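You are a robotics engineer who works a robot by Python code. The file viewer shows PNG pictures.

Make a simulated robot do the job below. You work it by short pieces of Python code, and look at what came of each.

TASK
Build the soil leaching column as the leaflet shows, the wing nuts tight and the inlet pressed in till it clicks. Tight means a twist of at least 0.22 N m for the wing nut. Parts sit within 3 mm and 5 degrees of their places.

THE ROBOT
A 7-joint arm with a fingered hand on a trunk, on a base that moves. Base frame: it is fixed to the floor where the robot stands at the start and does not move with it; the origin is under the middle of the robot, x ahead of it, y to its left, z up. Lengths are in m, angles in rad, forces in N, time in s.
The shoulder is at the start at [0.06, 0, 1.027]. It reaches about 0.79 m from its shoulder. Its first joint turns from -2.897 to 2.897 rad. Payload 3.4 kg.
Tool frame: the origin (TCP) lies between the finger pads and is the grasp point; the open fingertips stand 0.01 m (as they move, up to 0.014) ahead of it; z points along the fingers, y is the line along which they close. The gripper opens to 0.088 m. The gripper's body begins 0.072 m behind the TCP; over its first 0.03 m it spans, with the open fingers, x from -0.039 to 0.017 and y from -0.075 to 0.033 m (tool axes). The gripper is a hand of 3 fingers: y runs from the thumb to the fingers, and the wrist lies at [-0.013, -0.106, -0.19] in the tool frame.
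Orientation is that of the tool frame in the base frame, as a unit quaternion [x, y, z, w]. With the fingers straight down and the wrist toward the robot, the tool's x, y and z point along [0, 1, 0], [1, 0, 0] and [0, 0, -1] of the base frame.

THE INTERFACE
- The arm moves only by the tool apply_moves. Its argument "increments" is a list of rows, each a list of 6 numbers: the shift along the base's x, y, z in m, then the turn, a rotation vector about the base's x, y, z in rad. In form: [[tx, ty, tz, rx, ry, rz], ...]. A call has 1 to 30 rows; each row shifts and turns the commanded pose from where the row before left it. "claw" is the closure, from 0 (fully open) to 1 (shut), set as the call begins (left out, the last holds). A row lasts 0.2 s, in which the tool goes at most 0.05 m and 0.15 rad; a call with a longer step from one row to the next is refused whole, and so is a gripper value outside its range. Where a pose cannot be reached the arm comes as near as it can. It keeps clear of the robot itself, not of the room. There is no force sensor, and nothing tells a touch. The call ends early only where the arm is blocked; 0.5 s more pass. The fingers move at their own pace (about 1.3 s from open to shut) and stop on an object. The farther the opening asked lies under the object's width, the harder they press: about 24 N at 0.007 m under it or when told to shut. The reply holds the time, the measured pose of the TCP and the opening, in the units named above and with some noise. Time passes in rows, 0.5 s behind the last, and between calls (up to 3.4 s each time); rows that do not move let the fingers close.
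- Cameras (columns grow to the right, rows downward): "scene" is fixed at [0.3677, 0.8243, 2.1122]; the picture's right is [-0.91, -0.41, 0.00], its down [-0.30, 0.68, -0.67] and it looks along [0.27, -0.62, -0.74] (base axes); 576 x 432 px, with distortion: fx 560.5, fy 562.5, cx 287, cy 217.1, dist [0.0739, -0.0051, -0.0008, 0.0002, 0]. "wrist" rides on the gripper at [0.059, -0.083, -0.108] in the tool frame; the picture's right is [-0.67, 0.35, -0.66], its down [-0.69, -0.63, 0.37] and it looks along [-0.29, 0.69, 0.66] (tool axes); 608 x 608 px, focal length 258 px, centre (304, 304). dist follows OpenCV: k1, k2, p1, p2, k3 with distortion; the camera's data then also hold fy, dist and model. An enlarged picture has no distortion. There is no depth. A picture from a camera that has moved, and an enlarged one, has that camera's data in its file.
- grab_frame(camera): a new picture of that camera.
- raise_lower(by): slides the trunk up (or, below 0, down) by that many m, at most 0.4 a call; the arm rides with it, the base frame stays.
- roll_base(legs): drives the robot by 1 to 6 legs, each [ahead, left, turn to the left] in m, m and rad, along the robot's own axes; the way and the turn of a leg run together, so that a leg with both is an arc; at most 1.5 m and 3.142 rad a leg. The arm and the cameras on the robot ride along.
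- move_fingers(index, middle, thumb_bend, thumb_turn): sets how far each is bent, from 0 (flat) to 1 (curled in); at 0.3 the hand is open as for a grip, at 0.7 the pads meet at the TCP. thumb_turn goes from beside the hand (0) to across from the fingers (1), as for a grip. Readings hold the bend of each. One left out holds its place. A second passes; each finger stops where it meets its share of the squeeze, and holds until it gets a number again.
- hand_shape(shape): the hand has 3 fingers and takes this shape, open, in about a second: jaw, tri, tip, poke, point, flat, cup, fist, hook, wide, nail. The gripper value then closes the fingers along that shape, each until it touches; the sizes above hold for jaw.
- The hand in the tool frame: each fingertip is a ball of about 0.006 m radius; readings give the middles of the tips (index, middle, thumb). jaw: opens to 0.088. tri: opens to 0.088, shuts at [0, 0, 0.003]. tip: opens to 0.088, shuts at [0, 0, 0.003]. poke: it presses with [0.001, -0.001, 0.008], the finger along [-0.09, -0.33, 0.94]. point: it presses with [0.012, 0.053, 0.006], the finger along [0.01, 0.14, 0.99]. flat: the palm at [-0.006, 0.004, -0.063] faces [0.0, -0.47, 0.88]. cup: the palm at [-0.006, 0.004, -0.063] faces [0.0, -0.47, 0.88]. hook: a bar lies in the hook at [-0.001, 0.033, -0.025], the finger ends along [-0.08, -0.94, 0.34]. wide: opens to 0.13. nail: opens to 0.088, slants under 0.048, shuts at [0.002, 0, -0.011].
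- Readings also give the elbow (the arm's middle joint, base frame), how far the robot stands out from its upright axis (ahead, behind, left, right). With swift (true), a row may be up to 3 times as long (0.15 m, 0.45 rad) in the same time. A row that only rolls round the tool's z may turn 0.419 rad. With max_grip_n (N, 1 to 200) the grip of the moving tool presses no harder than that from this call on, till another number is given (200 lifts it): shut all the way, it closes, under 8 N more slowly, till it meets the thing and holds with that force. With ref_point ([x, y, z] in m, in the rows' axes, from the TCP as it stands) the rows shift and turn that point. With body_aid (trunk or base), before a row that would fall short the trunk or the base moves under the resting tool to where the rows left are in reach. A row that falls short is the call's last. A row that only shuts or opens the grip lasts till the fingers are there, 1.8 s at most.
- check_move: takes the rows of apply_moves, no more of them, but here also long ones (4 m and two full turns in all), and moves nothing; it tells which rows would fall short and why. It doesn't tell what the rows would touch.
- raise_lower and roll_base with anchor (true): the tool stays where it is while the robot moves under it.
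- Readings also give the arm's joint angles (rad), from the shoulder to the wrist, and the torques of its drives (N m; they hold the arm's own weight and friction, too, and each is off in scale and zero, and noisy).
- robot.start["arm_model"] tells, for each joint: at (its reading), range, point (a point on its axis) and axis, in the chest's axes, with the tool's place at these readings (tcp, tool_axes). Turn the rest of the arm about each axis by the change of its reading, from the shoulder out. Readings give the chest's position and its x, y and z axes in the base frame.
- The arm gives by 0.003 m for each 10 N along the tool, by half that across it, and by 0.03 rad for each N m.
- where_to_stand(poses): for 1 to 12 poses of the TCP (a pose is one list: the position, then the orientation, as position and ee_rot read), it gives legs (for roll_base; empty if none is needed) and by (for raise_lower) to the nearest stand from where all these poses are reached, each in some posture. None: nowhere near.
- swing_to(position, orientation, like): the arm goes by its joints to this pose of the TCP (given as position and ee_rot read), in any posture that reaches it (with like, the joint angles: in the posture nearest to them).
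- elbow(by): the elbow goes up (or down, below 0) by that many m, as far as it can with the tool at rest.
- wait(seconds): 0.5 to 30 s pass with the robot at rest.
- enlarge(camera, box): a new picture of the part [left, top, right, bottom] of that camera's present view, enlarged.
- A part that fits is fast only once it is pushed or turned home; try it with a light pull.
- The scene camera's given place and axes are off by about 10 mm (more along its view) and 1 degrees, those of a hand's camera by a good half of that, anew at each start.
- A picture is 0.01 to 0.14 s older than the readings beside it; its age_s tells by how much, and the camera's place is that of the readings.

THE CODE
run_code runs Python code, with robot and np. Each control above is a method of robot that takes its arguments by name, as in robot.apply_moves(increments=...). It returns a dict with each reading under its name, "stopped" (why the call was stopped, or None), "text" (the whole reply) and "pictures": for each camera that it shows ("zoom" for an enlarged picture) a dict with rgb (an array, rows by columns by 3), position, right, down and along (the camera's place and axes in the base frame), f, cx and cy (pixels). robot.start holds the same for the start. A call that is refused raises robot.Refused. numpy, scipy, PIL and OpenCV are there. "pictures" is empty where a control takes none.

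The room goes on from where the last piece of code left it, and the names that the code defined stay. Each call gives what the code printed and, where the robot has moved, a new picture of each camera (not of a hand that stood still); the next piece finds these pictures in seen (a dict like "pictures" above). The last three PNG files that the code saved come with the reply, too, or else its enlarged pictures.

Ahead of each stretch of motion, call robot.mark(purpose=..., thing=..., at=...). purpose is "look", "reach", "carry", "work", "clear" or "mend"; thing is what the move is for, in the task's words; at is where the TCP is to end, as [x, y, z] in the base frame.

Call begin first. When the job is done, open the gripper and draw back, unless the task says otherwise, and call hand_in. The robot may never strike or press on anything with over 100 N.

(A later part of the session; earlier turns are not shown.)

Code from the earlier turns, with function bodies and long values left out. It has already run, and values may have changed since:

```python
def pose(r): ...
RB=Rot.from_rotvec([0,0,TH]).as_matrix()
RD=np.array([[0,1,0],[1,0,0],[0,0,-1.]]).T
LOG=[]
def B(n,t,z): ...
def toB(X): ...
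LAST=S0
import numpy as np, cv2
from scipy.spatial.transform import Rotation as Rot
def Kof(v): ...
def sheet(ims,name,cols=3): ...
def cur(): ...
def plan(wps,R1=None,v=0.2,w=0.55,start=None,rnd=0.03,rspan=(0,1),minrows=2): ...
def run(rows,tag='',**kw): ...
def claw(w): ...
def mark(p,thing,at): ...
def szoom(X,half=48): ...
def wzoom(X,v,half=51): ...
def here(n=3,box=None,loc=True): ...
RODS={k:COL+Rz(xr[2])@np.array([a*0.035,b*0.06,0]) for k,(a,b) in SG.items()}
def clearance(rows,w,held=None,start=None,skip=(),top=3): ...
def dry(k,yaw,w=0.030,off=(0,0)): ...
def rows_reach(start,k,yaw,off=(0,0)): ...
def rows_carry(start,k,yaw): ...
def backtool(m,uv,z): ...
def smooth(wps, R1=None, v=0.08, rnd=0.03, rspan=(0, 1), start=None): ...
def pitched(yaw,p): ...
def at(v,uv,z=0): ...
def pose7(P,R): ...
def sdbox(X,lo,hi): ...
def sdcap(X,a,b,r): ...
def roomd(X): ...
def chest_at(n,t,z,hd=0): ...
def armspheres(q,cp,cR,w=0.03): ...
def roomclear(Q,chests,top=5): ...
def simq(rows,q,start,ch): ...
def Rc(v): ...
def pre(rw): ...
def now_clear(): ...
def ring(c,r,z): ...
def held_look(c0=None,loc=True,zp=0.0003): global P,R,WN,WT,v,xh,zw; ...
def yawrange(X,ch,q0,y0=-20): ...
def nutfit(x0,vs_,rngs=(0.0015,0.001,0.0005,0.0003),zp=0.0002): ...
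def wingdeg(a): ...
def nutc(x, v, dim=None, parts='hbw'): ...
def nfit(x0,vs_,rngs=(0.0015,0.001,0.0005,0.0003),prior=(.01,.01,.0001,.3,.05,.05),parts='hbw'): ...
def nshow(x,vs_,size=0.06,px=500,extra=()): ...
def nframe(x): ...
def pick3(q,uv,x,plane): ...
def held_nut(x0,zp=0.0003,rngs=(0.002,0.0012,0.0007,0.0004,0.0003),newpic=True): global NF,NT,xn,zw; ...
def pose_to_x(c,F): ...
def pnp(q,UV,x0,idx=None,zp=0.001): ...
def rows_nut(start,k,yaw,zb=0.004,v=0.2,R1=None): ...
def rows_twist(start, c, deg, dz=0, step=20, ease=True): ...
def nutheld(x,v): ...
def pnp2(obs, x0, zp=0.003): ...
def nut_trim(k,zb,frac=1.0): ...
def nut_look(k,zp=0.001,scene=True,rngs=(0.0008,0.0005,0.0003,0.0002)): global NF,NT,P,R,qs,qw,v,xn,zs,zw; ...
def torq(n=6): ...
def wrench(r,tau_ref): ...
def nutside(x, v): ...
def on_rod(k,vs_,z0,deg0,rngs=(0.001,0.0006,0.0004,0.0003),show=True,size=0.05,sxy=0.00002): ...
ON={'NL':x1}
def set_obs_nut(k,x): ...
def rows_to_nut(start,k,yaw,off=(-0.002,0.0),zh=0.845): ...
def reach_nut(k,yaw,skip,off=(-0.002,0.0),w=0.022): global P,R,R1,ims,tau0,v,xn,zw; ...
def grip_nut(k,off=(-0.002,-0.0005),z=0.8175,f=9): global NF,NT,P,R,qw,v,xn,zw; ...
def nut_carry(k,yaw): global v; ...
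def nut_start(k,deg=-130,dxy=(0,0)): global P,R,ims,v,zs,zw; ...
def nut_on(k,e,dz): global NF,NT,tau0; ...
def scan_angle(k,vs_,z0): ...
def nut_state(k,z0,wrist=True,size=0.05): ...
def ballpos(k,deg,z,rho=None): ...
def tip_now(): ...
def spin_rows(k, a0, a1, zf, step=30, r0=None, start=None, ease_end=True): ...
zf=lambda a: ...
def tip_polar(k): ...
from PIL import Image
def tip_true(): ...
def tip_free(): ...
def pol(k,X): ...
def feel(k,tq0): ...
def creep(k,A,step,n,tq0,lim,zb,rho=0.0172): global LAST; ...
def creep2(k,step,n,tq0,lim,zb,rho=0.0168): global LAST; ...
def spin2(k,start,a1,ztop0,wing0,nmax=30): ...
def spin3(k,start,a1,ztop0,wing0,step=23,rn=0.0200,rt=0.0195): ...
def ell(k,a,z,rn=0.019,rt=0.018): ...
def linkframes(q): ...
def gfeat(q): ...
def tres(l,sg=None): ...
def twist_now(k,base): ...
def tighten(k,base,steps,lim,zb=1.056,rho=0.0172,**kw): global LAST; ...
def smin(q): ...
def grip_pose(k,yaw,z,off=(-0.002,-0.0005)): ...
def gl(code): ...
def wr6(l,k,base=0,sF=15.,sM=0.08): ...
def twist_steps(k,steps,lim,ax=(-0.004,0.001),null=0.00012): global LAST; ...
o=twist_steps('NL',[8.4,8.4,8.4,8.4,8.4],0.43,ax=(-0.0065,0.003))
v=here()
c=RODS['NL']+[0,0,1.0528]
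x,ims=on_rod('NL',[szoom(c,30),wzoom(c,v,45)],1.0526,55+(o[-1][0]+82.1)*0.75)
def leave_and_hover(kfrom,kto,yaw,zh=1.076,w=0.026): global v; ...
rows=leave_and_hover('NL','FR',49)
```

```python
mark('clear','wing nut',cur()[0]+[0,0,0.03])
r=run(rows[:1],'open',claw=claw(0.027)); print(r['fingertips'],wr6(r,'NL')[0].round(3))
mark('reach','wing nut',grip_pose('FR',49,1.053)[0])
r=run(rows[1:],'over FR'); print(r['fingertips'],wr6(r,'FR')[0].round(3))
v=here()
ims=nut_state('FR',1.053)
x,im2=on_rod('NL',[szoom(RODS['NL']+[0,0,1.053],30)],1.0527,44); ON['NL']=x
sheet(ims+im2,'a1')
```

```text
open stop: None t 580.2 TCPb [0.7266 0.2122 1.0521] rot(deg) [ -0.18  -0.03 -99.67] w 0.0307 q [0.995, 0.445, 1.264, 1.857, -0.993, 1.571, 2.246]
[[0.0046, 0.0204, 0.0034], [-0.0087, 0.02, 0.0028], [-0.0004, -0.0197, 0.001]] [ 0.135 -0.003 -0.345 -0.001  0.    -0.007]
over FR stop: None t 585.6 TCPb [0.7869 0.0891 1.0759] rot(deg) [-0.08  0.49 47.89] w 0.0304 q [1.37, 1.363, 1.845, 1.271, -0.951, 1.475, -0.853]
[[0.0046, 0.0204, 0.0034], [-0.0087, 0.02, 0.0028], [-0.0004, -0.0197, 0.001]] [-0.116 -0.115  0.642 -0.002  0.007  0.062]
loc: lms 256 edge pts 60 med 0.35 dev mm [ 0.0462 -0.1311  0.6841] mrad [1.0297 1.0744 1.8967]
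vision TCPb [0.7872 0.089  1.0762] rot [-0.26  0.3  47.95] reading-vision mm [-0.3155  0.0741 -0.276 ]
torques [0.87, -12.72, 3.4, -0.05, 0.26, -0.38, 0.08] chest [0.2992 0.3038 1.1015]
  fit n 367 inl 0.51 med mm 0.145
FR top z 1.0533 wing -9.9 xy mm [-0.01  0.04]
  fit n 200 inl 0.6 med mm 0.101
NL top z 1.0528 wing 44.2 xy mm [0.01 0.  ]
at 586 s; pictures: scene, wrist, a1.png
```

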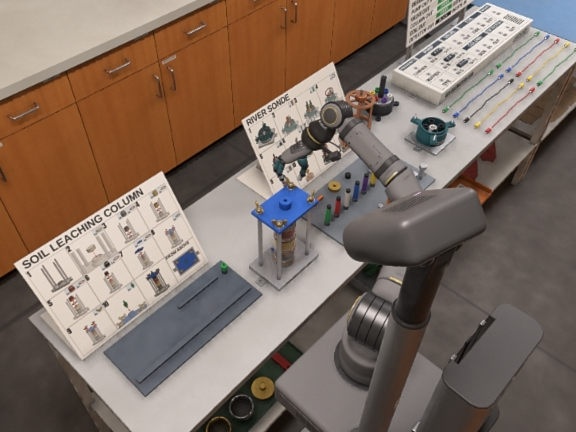

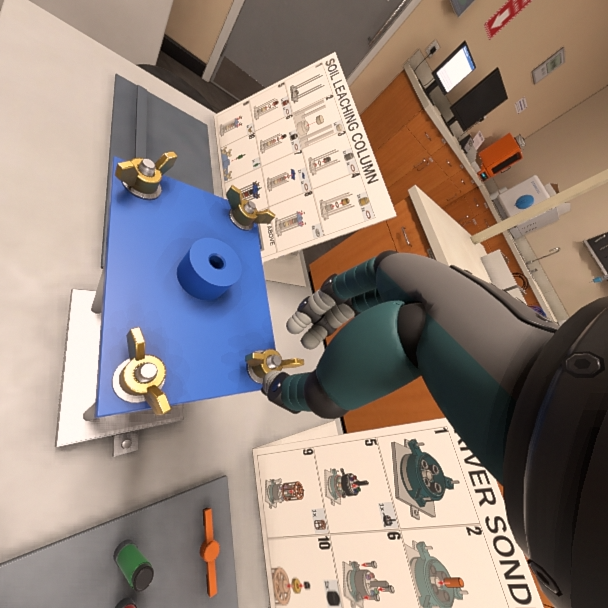

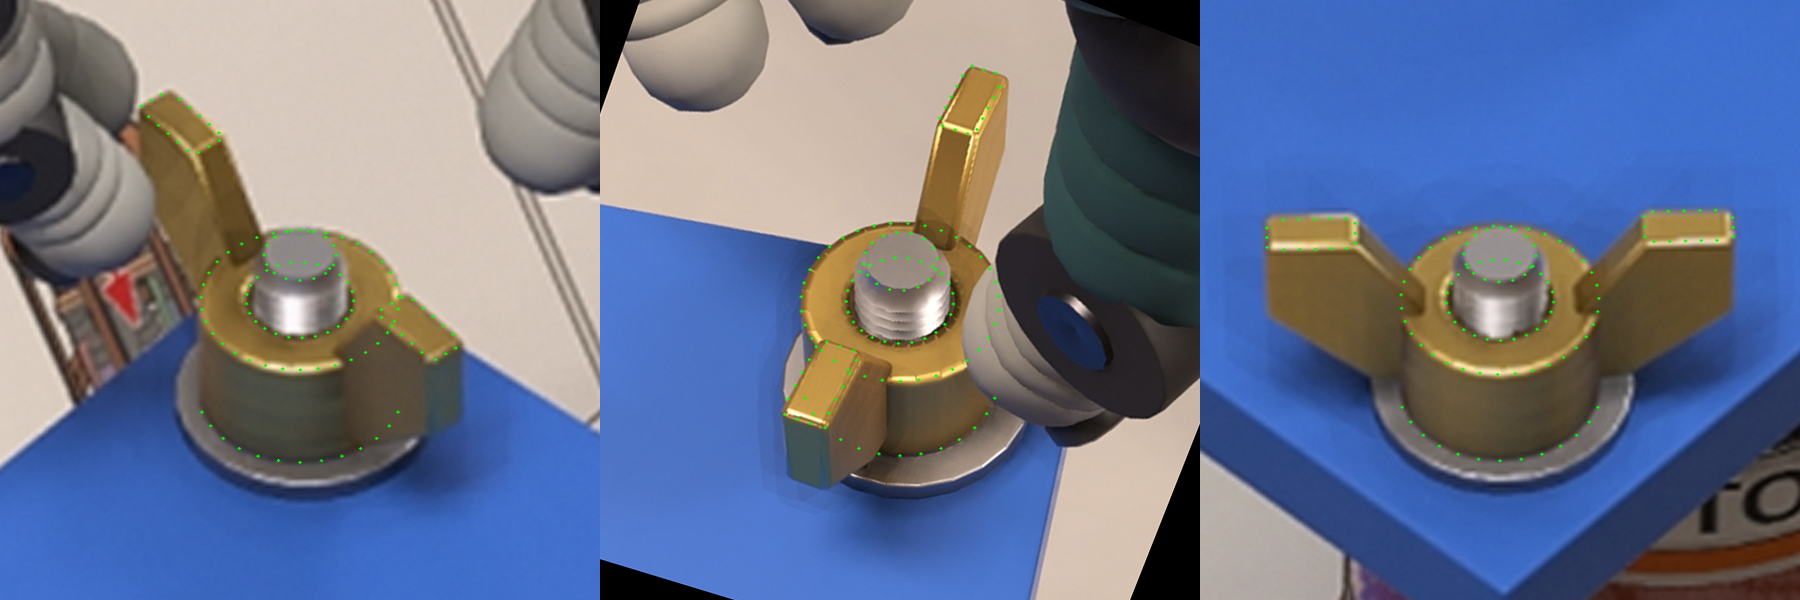

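```python
def down_grip(k,vis,yaw,z=1.0543):
    g,R1=grip_pose(k,yaw,z); d=g-vis; print(toB(d))
    rows=np.array([np.r_[(d[:2]*b),d[2]*a,0,0,0] for a,b in zip((0.15,0.25,0.3,0.2,0.1),(0.5,0.4,0.1,0,0))])
    r=run(rows,'down'); W=wr6(r,k)[0]; print(W.round(3))
    if abs(W[2])>5: return False
    r=run([[0]*6],'grip',claw=1.0); print(r['fingertips'],wr6(r,k)[0].round(3)); return True
ok=down_grip('FR',B(0.7871,0.0890,1.0761),48)
if ok:
    P,R=cur(); rows=rows_twist((P,R),P+R@[-0.003,0.0005,0],-84,step=8.4); rows[-1,:]*=1
    mark('work','wing nut',P+rows[:,:3].sum(0))
    r=run(rows,'twist'); print(r['fingertips'],wr6(r,'FR')[0].round(3))
    v=here()
    ims=nut_state('FR',1.053)
    sheet(ims,'a1')
```

```text
[ 0.0016  0.0022 -0.0218]
down stop: None t 587.7 TCPb [0.7868 0.0926 1.0538] rot(deg) [-0.08  0.49 47.83] w 0.0304 q [1.393, 1.395, 1.812, 1.328, -0.967, 1.424, -0.853]
[-0.517 -0.07   0.484 -0.003 -0.007 -0.002]
grip stop: None t 589.3 TCPb [0.7882 0.0932 1.0527] rot(deg) [-0.01  0.59 47.89] w 0.0101 q [1.393, 1.395, 1.81, 1.33, -0.967, 1.424, -0.852]
[[0.0046, 0.0059, 0.0021], [-0.0096, 0.0102, 0.0024], [0.001, -0.0133, 0.0022]] [-4.202  2.321 -1.158 -0.032  0.008  0.032]
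twist stop: None t 592.0 TCPb [0.7943 0.0957 1.0537] rot(deg) [  0.27   0.38 -35.76] w 0.005 q [1.557, 0.826, 1.574, 1.843, -1.391, 0.993, 1.033]
[[0.0033, -0.0015, 0.0007], [-0.0129, 0.0095, 0.0041], [-0.0038, -0.0071, 0.0003]] [ 4.858  5.296 -4.953 -0.03   0.005  0.117]
loc: lms 45 edge pts 17 med 0.29 dev mm [0.6504 1.1206 0.572 ] mrad [ 1.1412 -0.232  -1.2952]
vision TCPb [0.7942 0.0969 1.0533] rot [  0.06   0.4  -35.77] reading-vision mm [ 0.0482 -1.2008  0.419 ]
torques [4.57, -10.11, 2.02, -6.94, -1.11, 0.79, -0.07] chest [0.3015 0.3049 1.1016]
  fit n 209 inl 0.45 med mm 0.187
FR top z 1.0529 wing 83.9 xy mm [0. 0.]
at 592 s; pictures: scene, wrist, a1.png
```

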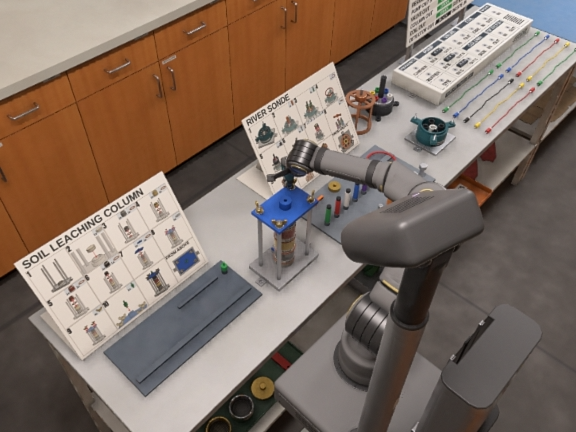

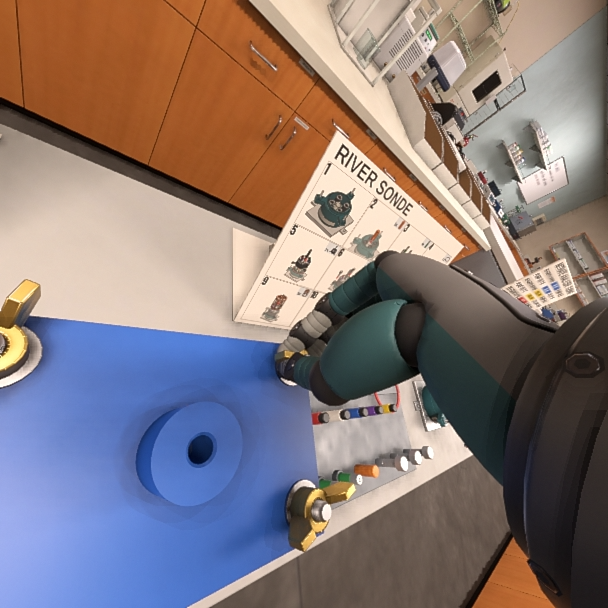

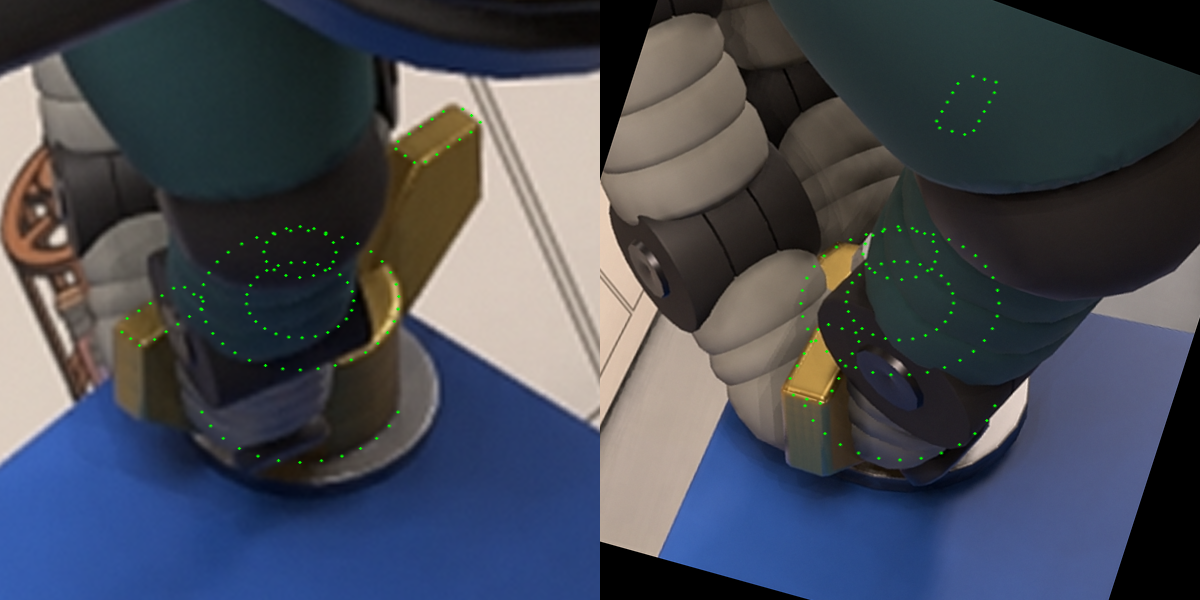

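```python
o=twist_steps('FR',[16.8,16.8,8.4,8.4,8.4,8.4],0.41,ax=(-0.0068,0.002)) if False else None
def twist_steps(k,steps,lim,ax=(-0.004,0.001),null=0.00012):
    global LAST
    out=[]
    for st_ in steps:
        P,R=cur(); W=wr6(LAST,k)[0]
        row=rows_twist((P,R),P+R@[ax[0],ax[1],0],-st_,step=8.5,ease=False)
        row[0,:3]+=RB@np.r_[np.clip(W[:2]*null,-0.0008,0.0008),0]
        r=robot.apply_moves(increments=row.tolist()); LAST=r; LOG.append(('twist',{k_:v_ for k_,v_ in r.items() if k_ not in('pictures','text')}))
        W=wr6(r,k)[0]; yw=Rot.from_matrix(RB.T@pose(r)[1]@RD.T).as_rotvec(degrees=True)[2]; out.append((yw,W[5]))
        print('yaw %.1f'%yw,toB(pose(r)[0]).round(4),'F',W[:3].round(1),'T %.3f'%W[5],'q7',r['joint torques'][6],'w',r['width'],np.array(r['fingertips'])[:,1].round(4),r['stopped'],r['time_s'])
        if W[5]>lim or r['stopped']: break
    return out
o=twist_steps('FR',[16.8,16.8,8.4,8.4,8.4,8.4],0.41,ax=(-0.0068,0.002))
print(LAST['joint angles'])
v=here()
c=RODS['FR']+[0,0,1.0528]
ims=nut_state('FR',1.0528)
sheet(ims,'a1')
```

```text
yaw -52.7 [0.796  0.0943 1.0528] F [ 0.2  3.6 -2.9] T 0.234 q7 0.18 w 0.0049 [-0.002   0.0095 -0.0055] None 593.0
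yaw -69.5 [0.7957 0.094  1.0535] F [-0.7  2.9 -3.6] T 0.314 q7 0.29 w 0.0048 [-0.0042  0.0107 -0.0078] None 594.0
yaw -78.1 [0.7966 0.0928 1.0536] F [-2.5  2.8 -3.1] T 0.304 q7 0.34 w 0.0048 [-0.0055  0.0126 -0.007 ] None 594.7
yaw -86.3 [0.7965 0.092  1.0537] F [-3.1  2.7 -3.4] T 0.435 q7 0.48 w 0.0047 [-0.0055  0.0126 -0.007 ] None 595.6
[1.075, 0.719, 1.213, 1.569, -1.328, 1.463, 1.815]
loc: lms 115 edge pts 77 med 0.45 dev mm [ 1.4539  1.7273 -1.2251] mrad [ 0.6745 -0.5692 -1.4634]
vision TCPb [0.7974 0.0925 1.0535] rot [  0.07   0.07 -86.19] reading-vision mm [-0.8996 -0.5038  0.2476]
torques [0.97, -12.3, 2.16, -7.58, -1.16, -0.25, 0.48] chest [0.2992 0.3047 1.0996]
  fit n 249 inl 0.49 med mm 0.158
FR top z 1.0525 wing 61.2 xy mm [ 0.16 -0.19]
at 596 s; pictures: scene, wrist, a1.png
```

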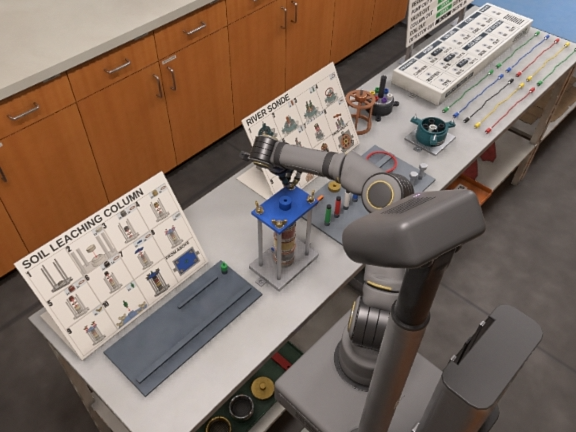

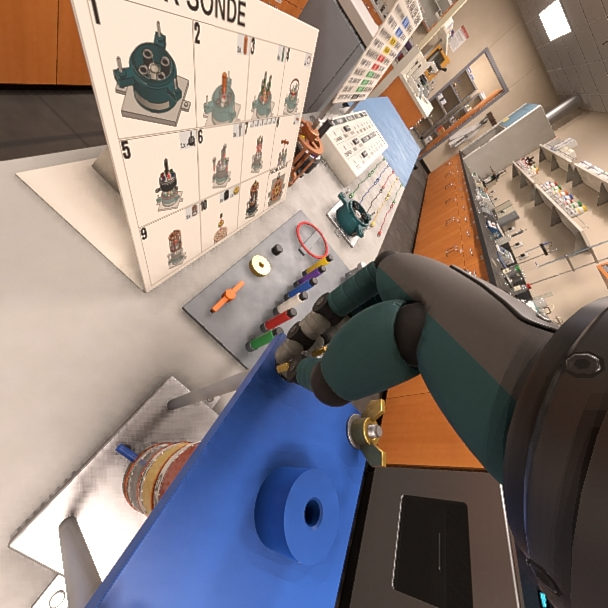

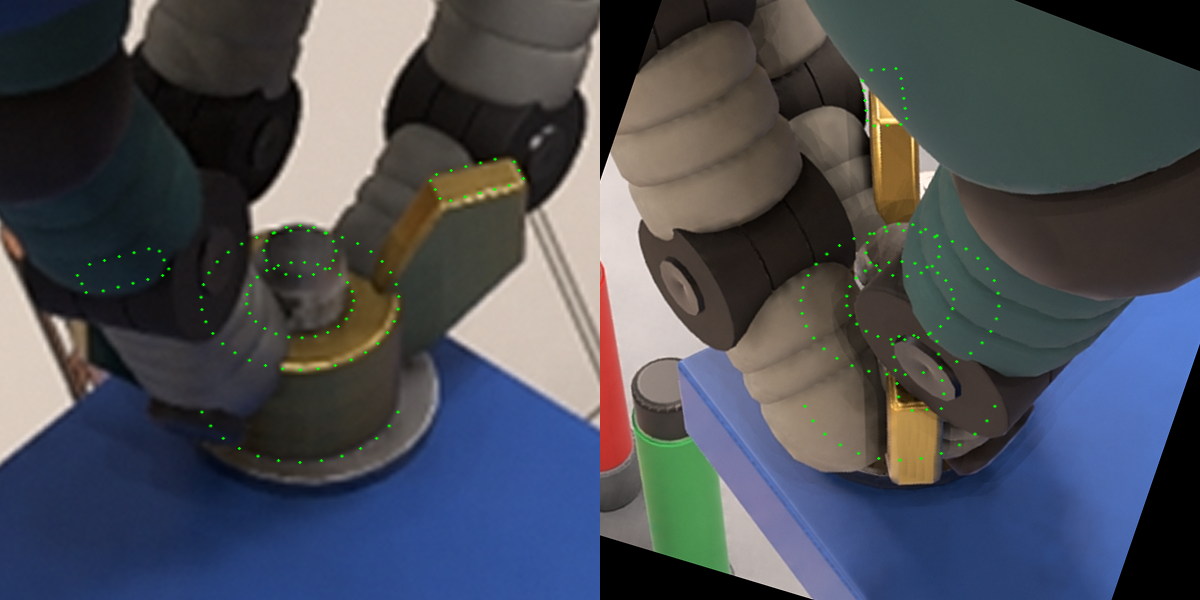

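```python
o=twist_steps('FR',[7.5],0.41,ax=(-0.0068,0.002))
if o[-1][1]>0.38:
    rows=leave_and_hover('FR','NR',-14)
    if pre(rows)>-0.01:
        mark('clear','wing nut',cur()[0]+[0,0,0.03])
        r=run(rows[:1],'open',claw=claw(0.027)); print(r['fingertips'],wr6(r,'FR')[0].round(3))
        mark('reach','wing nut',grip_pose('NR',-14,1.054)[0])
        r=run(rows[1:],'over NR'); print(r['fingertips'],wr6(r,'NR')[0].round(3))
        v=here()
        ims=nut_state('NR',1.053)
        ims+=nut_state('FR',1.0528)
        Image.fromarray(np.hstack([i if isinstance(i,np.ndarray) else i['rgb'] for i in ims])).resize((1800,450)).save('a1.png')
```

```text
yaw -93.3 [0.7965 0.0917 1.0539] F [-0.8  1.3 -2.2] T 0.272 q7 0.28 w 0.0056 [-0.0032  0.0123 -0.0068] None 596.4
at 596 s; pictures: scene, wrist
```

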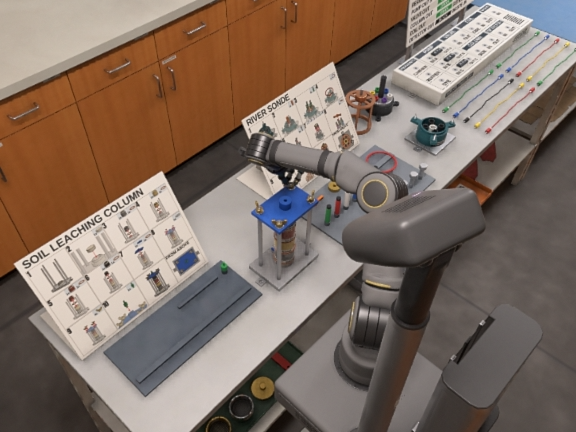

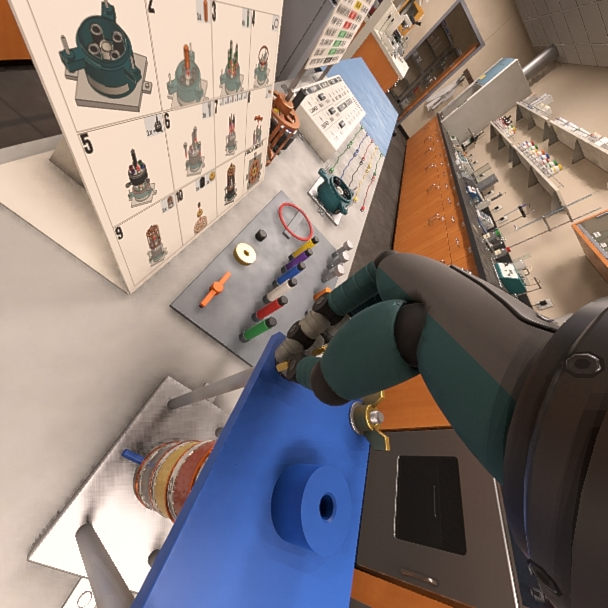

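```python
v=here()
ims=nut_state('FR',1.0528)
sheet(ims,'a1'); print(LAST['joint angles'],LAST['fingertips'],LAST["joints allow a turn about the tool's z of"])
```

```text
loc: lms 115 edge pts 77 med 0.38 dev mm [-0.2315  1.1512  0.1283] mrad [ 1.4501  0.3775 -0.2956]
vision TCPb [0.7976 0.0921 1.0535] rot [  0.06   0.02 -93.41] reading-vision mm [-1.0318 -0.4549  0.3577]
torques [0.67, -12.06, 2.15, -6.35, -0.72, 0.06, 0.28] chest [0.3009 0.3051 1.1007]
  fit n 237 inl 0.47 med mm 0.157
FR top z 1.0525 wing 53.8 xy mm [ 0.18 -0.22]
[1.014, 0.756, 1.187, 1.504, -1.326, 1.555, 1.906] [[0.0043, -0.0032, -0.0014], [-0.0094, 0.0123, 0.0024], [-0.0043, -0.0068, 0.0012]] [0.873, -3.142]
at 596 s; pictures: a1.png
```

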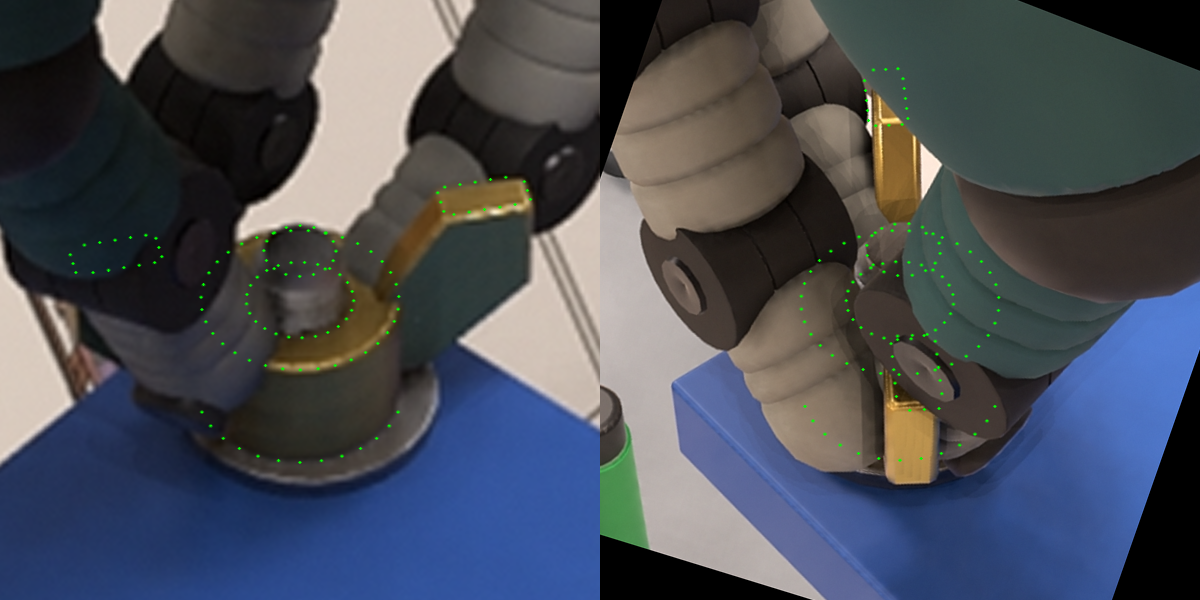

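```python
def avgT(k,n=6,show=True):
    global LAST
    Ws=[];q7=[]
    for i in range(n):
        r=robot.wait(seconds=0.5); LAST=r; Ws.append(wr6(r,k)[0]); q7.append(r['joint torques'])
    Ws=np.array(Ws)
    if show: print('T',Ws[:,5].round(2),'mean %.3f'%Ws[:,5].mean(),'F',Ws[:,:3].mean(0).round(1),'sd tau',np.std(q7,0).round(3),'q7',np.array(q7)[:,6],np.array(r['fingertips'])[:,1],r['time_s'])
    return Ws[:,5].mean()
avgT('FR',8)
```

```text
T [0.28 0.25 0.27 0.26 0.26 0.26 0.26 0.26] mean 0.265 F [-1.6  1.3 -2.1] sd tau [0.051 0.048 0.021 0.071 0.013 0.009 0.008] q7 [0.32 0.29 0.3  0.3  0.3  0.3  0.3  0.3 ] [-0.0032  0.0128 -0.0067] 600.5
at 600 s; pictures: scene, wrist
```

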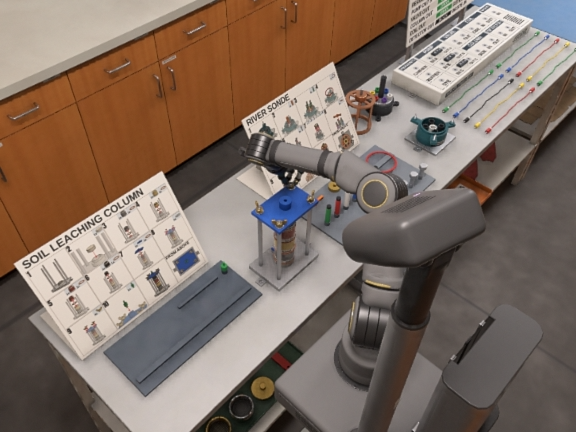

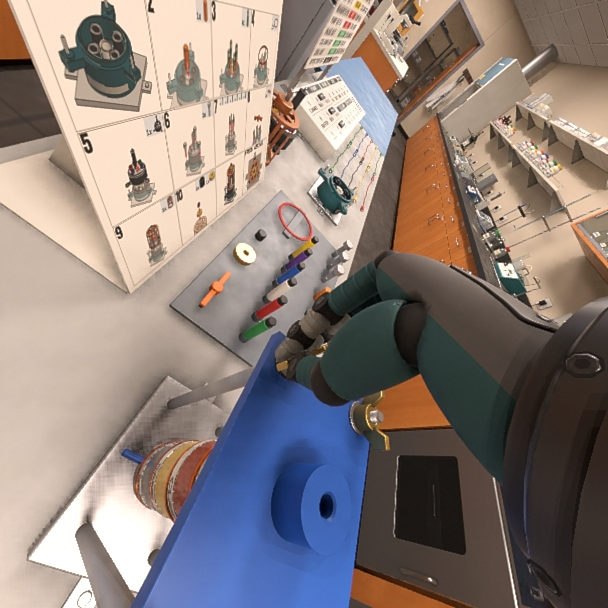

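```python
for i in range(3):
    o=twist_steps('FR',[4],0.41,ax=(-0.0068,0.002),null=0.00005)
    c=RODS['FR']+[0,0,1.0528]
    x,ims=on_rod('FR',[szoom(c,30)],1.0528,54+(o[-1][0]+93.3)*0.7); print(LAST['joint torques'],LAST['fingertips'])
    if o[-1][1]>0.40: break
sheet(ims,'a1')
```

```text
yaw -97.3 [0.7964 0.0917 1.0538] F [-1.   2.4 -3.3] T 0.372 q7 0.39 w 0.0054 [-0.0032  0.0128 -0.0057] None 601.1
  fit n 169 inl 0.46 med mm 0.191
FR top z 1.0528 wing 52.6 xy mm [0.01 0.01]
[1.46, -13.82, 1.82, -6.36, -1.02, 0.16, 0.39] [[0.0043, -0.0032, -0.0014], [-0.0077, 0.0128, 0.0023], [-0.0043, -0.0057, 0.0002]]
yaw -101.8 [0.7982 0.0898 1.0526] F [-0.5  2.7 -1.5] T 0.167 q7 0.2 w 0.0055 [-0.007   0.0133 -0.0057] None 601.8
  fit n 162 inl 0.41 med mm 0.197
FR top z 1.0528 wing 50.6 xy mm [-0. -0.]
[2.31, -12.75, 1.54, -6.05, -0.87, 0.1, 0.2] [[0.0039, -0.007, -0.0024], [-0.0076, 0.0133, 0.0032], [-0.0067, -0.0057, 0.0006]]
yaw -105.7 [0.7989 0.0891 1.0573] F [4.9 0.9 3.3] T 0.173 q7 0.04 w 0.0027 [-0.0107  0.0129 -0.0008] None 602.5
  fit n 172 inl 0.45 med mm 0.199
FR top z 1.0527 wing 40.4 xy mm [0.04 0.02]
[2.67, -9.77, 0.52, -3.33, 0.07, 1.05, 0.04] [[0.004, -0.0107, -0.005], [-0.0097, 0.0129, 0.0056], [-0.0103, -0.0008, -0.0022]]
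at 602 s; pictures: scene, wrist, a1.png
```

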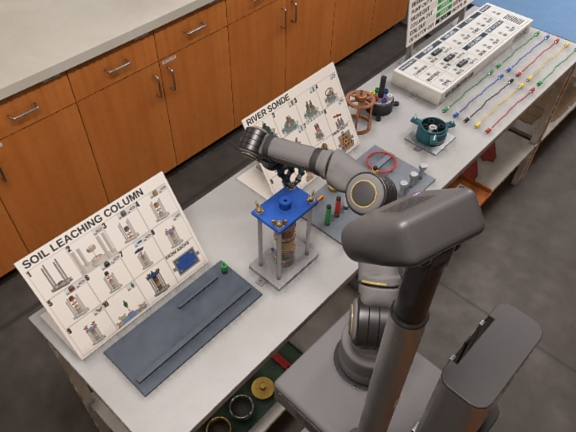

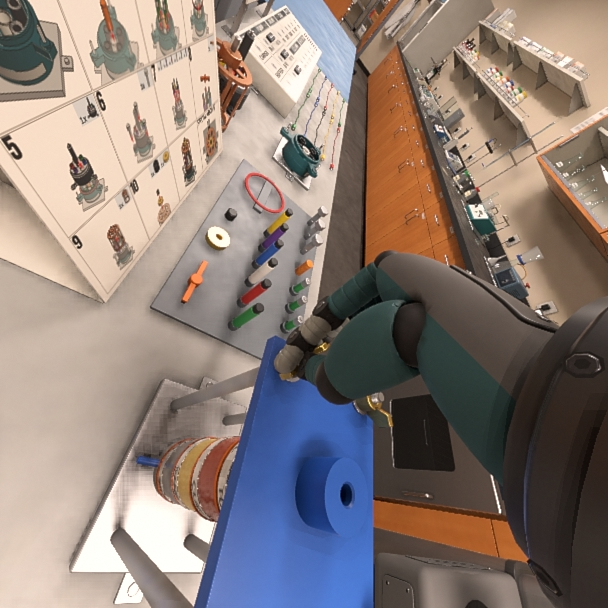

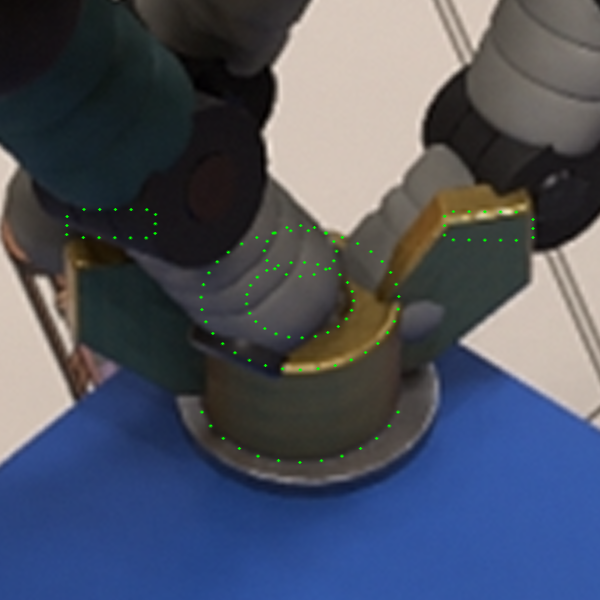

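```python
mark('clear','wing nut',cur()[0]+[0,0,0.03])
r=run([[0]*6],'open',claw=claw(0.027)); print(r['fingertips'],wr6(r,'FR')[0].round(3))
rows=leave_and_hover('FR','NR',-14)[1:]
if pre(rows)>-0.01:
    mark('reach','wing nut',grip_pose('NR',-14,1.054)[0])
    r=run(rows,'over NR'); print(r['fingertips'],wr6(r,'NR')[0].round(3))
    v=here()
    ims=nut_state('NR',1.053)
    ims+=nut_state('FR',1.0528)
    Image.fromarray(np.hstack([i if isinstance(i,np.ndarray) else i['rgb'] for i in ims])).resize((1800,450)).save('a1.png')
```

```text
open stop: None t 604.3 TCPb [0.7973 0.0878 1.0532] rot(deg) [   0.37    0.06 -106.09] w 0.0289 q [0.899, 0.801, 1.105, 1.361, -1.283, 1.686, 2.037]
[[0.0055, 0.0197, 0.0034], [-0.0099, 0.0207, 0.0038], [0.0009, -0.0221, 0.0043]] [ 0.94  -0.838 -0.211  0.007 -0.005  0.012]
[[ 0.7973  0.0878  1.0532  0.    ]
 [ 0.7973  0.0878  1.055   0.    ]
 [ 0.7973  0.0878  1.0592  0.    ]
 [ 0.7973  0.0878  1.066   0.    ]
 [ 0.7973  0.0878  1.0736  3.4267]
 [ 0.7956  0.0879  1.0806 11.4331]
 [ 0.7884  0.0882  1.082  19.4394]
 [ 0.7808  0.0886  1.082  27.4458]
 [ 0.7733  0.089   1.082  35.4521]]
sim [ 1.96  1.    1.87  2.03 -1.21  0.96  0.46] 0.0 elbow [0.303 0.093 1.25 ] rows 18
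  room: [('col', 4, 'thumb', 0), ('leaf', 234, 'cam', 0), ('top', 244, 'thumb', 0), ('apron', 244, 'thumb', 0), ('mat', 266, 'thumb', 0)]
every row is in reach
over NR stop: None t 608.2 TCPb [0.7197 0.0932 1.0771] rot(deg) [ -0.05   0.32 -13.86] w 0.0282 q [1.946, 1.038, 1.892, 2.023, -1.234, 1.007, 0.469]
[[0.0055, 0.0197, 0.0034], [-0.0089, 0.0195, 0.0021], [0.0001, -0.0202, 0.0019]] [-0.937  0.209  0.798  0.007 -0.007  0.067]
loc: lms 43 edge pts 82 med 0.33 dev mm [-0.0761  0.3149 -0.0604] mrad [ 1.2747 -0.0263  0.1491]
vision TCPb [0.7195 0.0938 1.0776] rot [ -0.13   0.26 -13.93] reading-vision mm [ 0.1822 -0.5356 -0.5475]
torques [-0.36, -7.94, 3.08, -3.8, -0.17, -0.52, 0.09] chest [0.2975 0.3035 1.0983]
  fit n 332 inl 0.6 med mm 0.113
NR top z 1.0529 wing -71.7 xy mm [0.12 0.04]
  fit n 388 inl 0.46 med mm 0.169
FR top z 1.0529 wing 52.5 xy mm [-0.   -0.01]
at 608 s; pictures: scene, wrist, a1.png
```

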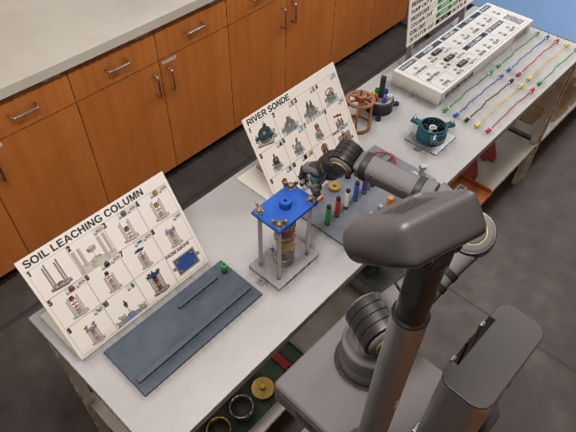

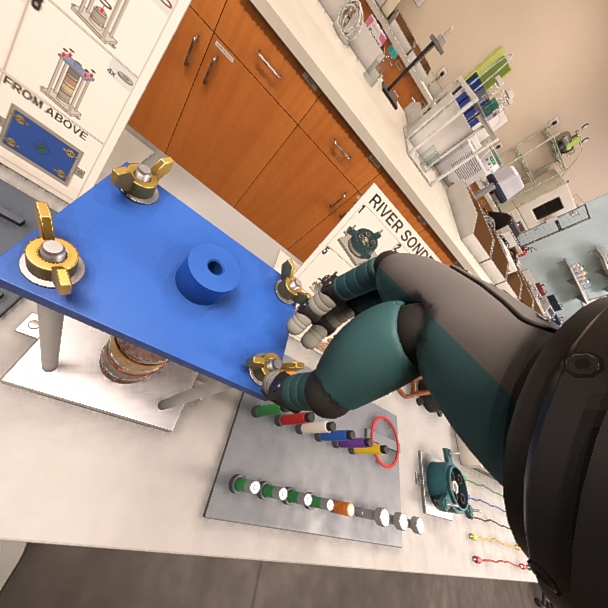

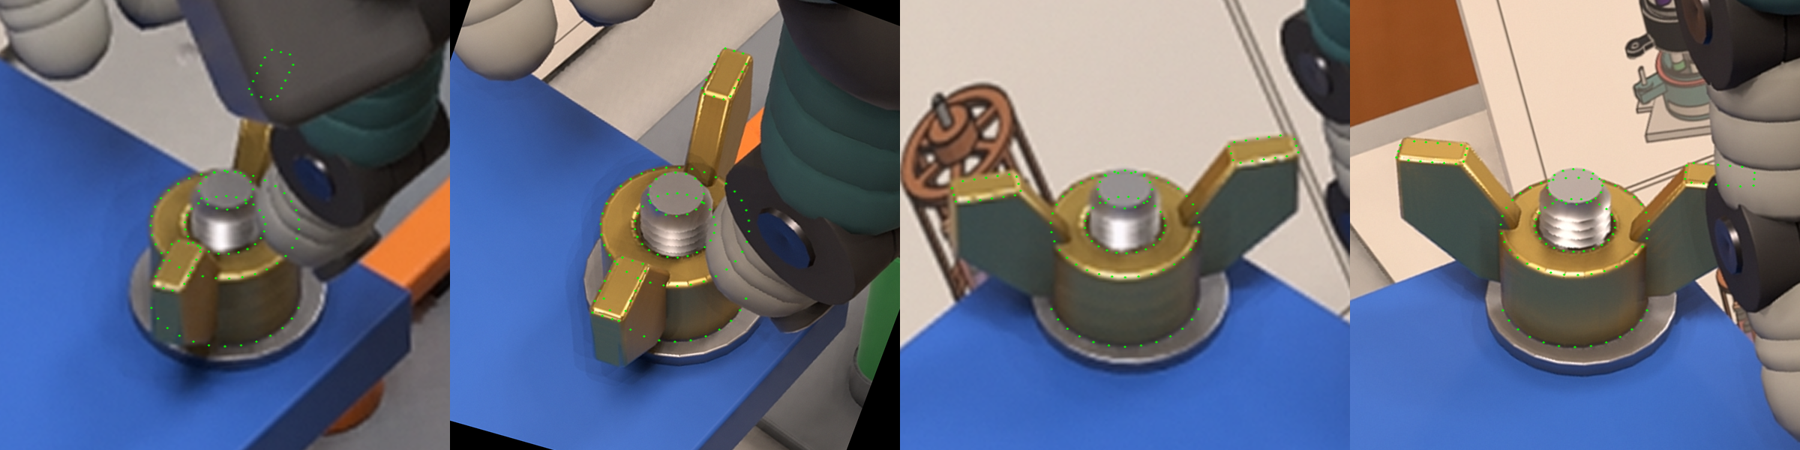

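```python
ok=down_grip('NR',B(0.7196,0.0936,1.0774),-14,z=1.0533)
if ok:
    mark('work','wing nut',cur()[0])
    o=twist_steps('NR',[25,16.8,8.4,8.4,8.4,8.4,8.4],0.41,ax=(-0.0055,0.0015))
    v=here()
    ims=nut_state('NR',1.0528)
    sheet(ims,'a1'); print(LAST['fingertips'])
```

```text
[ 0.0012 -0.0022 -0.0241]
down stop: None t 609.5 TCPb [0.7206 0.0906 1.053 ] rot(deg) [  0.07   0.09 -13.96] w 0.0282 q [1.944, 1.045, 1.826, 2.059, -1.281, 0.944, 0.492]
[-0.683  0.24   0.821 -0.002  0.01   0.012]
grip stop: None t 610.9 TCPb [0.721  0.0921 1.0521] rot(deg) [ -0.05   0.32 -13.86] w 0.01 q [1.944, 1.045, 1.826, 2.061, -1.281, 0.944, 0.492]
[[0.0038, 0.0074, 0.0028], [-0.0089, 0.008, 0.003], [0.0001, -0.0127, 0.0022]] [ 0.615  2.664 -1.071 -0.027  0.007  0.065]
yaw -38.9 [0.7236 0.0915 1.0533] F [ 0.9  4.  -2.7] T 0.085 q7 0.01 w 0.0066 [ 0.0034  0.0082 -0.0087] None 612.1
yaw -55.5 [0.7247 0.0903 1.0535] F [ 0.7  3.7 -3.3] T 0.114 q7 0.07 w 0.0065 [ 0.0026  0.0091 -0.0088] None 613.1
yaw -63.9 [0.7248 0.0898 1.0538] F [-0.8  1.7 -2.1] T 0.099 q7 0.14 w 0.0066 [ 0.0016  0.0094 -0.0088] None 614.0
yaw -72.4 [0.7256 0.0908 1.0532] F [-1.8  1.8 -0.9] T 0.242 q7 0.28 w 0.006 [ 0.      0.0094 -0.0081] None 614.8
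yaw -80.6 [0.7261 0.0896 1.0542] F [ 0.1  2.  -0.4] T 0.212 q7 0.21 w 0.0056 [-0.0001  0.0094 -0.0082] None 616.1
yaw -88.8 [0.7249 0.0888 1.053 ] F [-1.7  2.2 -0.7] T 0.385 q7 0.4 w 0.0056 [ 0.0006  0.0094 -0.0082] None 616.8
yaw -97.0 [0.7258 0.0882 1.0529] F [-0.9  2.3 -0.5] T 0.437 q7 0.43 w 0.0055 [ 0.0006  0.0094 -0.0089] None 617.6
loc: lms 83 edge pts 10 med 0.4 dev mm [ 0.8333  0.5934 -0.9221] mrad [-0.192   0.4249  0.2321]
vision TCPb [0.7268 0.0884 1.0525] rot [ -0.25   0.39 -96.99] reading-vision mm [-0.9212 -0.2027  0.3812]
torques [1.46, -7.84, 1.09, -6.19, -0.66, 0.17, 0.43] chest [0.2995 0.3045 1.0995]
  fit n 240 inl 0.45 med mm 0.166
NR top z 1.0526 wing 49.6 xy mm [ 0.16 -0.04]
[[0.0052, 0.0006, 0.001], [-0.0105, 0.0094, 0.0033], [-0.0039, -0.0089, 0.0003]]
at 618 s; pictures: scene, wrist, a1.png
```

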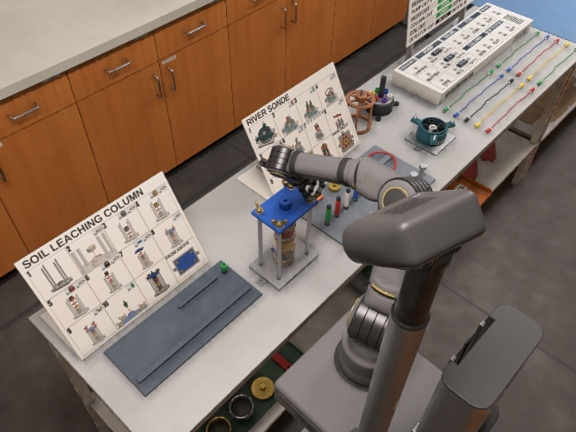

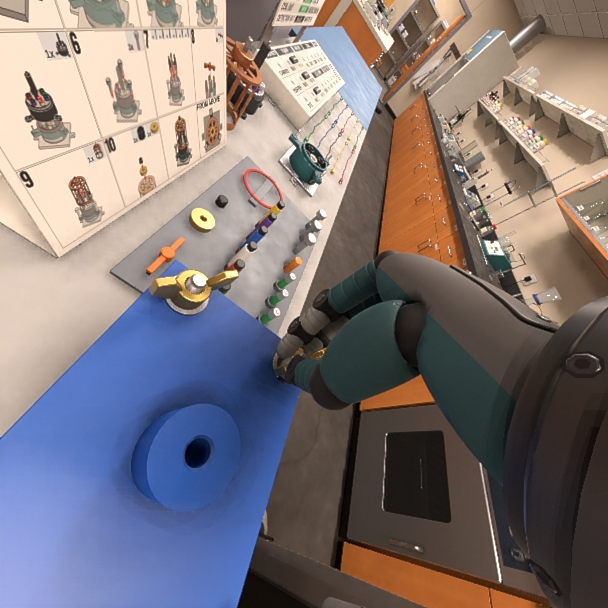

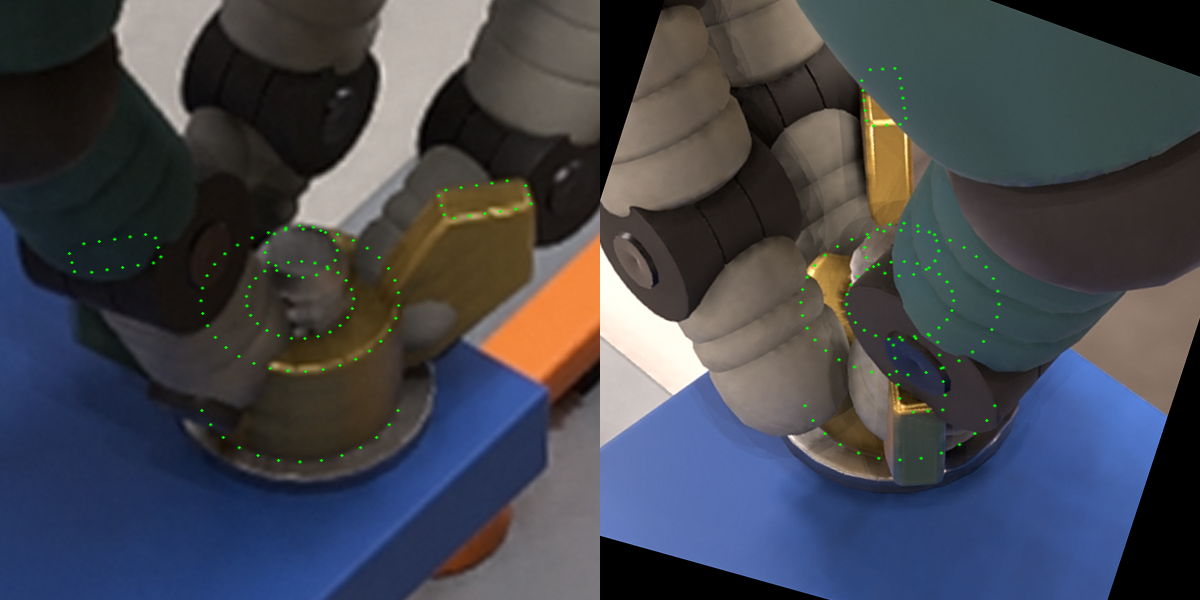

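```python
mark('clear','wing nut',cur()[0]+[0,0,0.03])
r=run([[0]*6],'open',claw=claw(0.027)); print(r['fingertips'],wr6(r,'NR')[0].round(3))
rows=leave_and_hover('NR','FL',40)[1:]
if pre(rows)>-0.01:
    mark('reach','wing nut',grip_pose('FL',40,1.054)[0])
    r=run(rows,'over FL'); print(r['fingertips'],wr6(r,'FL')[0].round(3))
    v=here()
    ims=nut_state('FL',1.053)
    ims+=nut_state('NR',1.0528,wrist=False)
    Image.fromarray(np.hstack([i if isinstance(i,np.ndarray) else i['rgb'] for i in ims])).save('a1.png')
```

```text
open stop: None t 619.5 TCPb [0.7259 0.0874 1.0527] rot(deg) [ -0.1    0.08 -97.55] w 0.0288 q [1.311, 0.565, 1.318, 1.799, -1.197, 1.473, 1.986]
[[0.0043, 0.0193, 0.0033], [-0.009, 0.0191, 0.0026], [-0.0003, -0.023, 0.0034]] [ 0.733  1.258 -0.7    0.002  0.003  0.033]
[[ 0.7259  0.0874  1.0527  0.    ]
 [ 0.7259  0.0874  1.0547  0.    ]
 [ 0.7259  0.0874  1.0594  0.    ]
 [ 0.7259  0.0874  1.067   0.    ]
 [ 0.7259  0.0874  1.0754  0.    ]
 [ 0.7278  0.0911  1.0818  3.9344]
 [ 0.7316  0.0986  1.082  12.3412]
 [ 0.7354  0.1061  1.082  20.7481]
 [ 0.7393  0.1136  1.082  29.1549]]
sim [ 1.42  1.29  1.87  1.71 -1.02  1.2  -0.36] 0.0 elbow [0.424 0.061 1.181] rows 24
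  room: [('col', 3, 'thumb', 0), ('leaf', 222, 'middle', 23), ('mat', 239, 'index', 23), ('top', 243, 'thumb', 0), ('apron', 243, 'thumb', 0)]
every row is in reach
over FL stop: None t 624.4 TCPb [0.7901 0.2105 1.0766] rot(deg) [ 0.11  0.35 39.85] w 0.026 q [1.41, 1.288, 1.862, 1.702, -1.023, 1.206, -0.36]
[[0.0043, 0.0193, 0.0033], [-0.009, 0.0191, 0.0026], [-0.0003, -0.0206, 0.0032]] [-0.276 -0.082  0.47   0.001  0.008  0.078]
loc: lms 250 edge pts 48 med 0.3 dev mm [ 0.5353 -1.7186  0.5121] mrad [ 1.2542 -2.4171 -0.3799]
vision TCPb [0.79   0.2111 1.077 ] rot [-0.07  0.26 39.91] reading-vision mm [ 0.0608 -0.5969 -0.4217]
torques [0.9, -10.15, 3.67, -1.4, 0.08, -0.51, 0.09] chest [0.2993 0.3037 1.1009]
  fit n 354 inl 0.56 med mm 0.115
FL top z 1.0531 wing -18.8 xy mm [0.01 0.13]
  fit n 202 inl 0.51 med mm 0.137
NR top z 1.0530 wing 50.4 xy mm [0. 0.]
at 624 s; pictures: scene, wrist, a1.png
```

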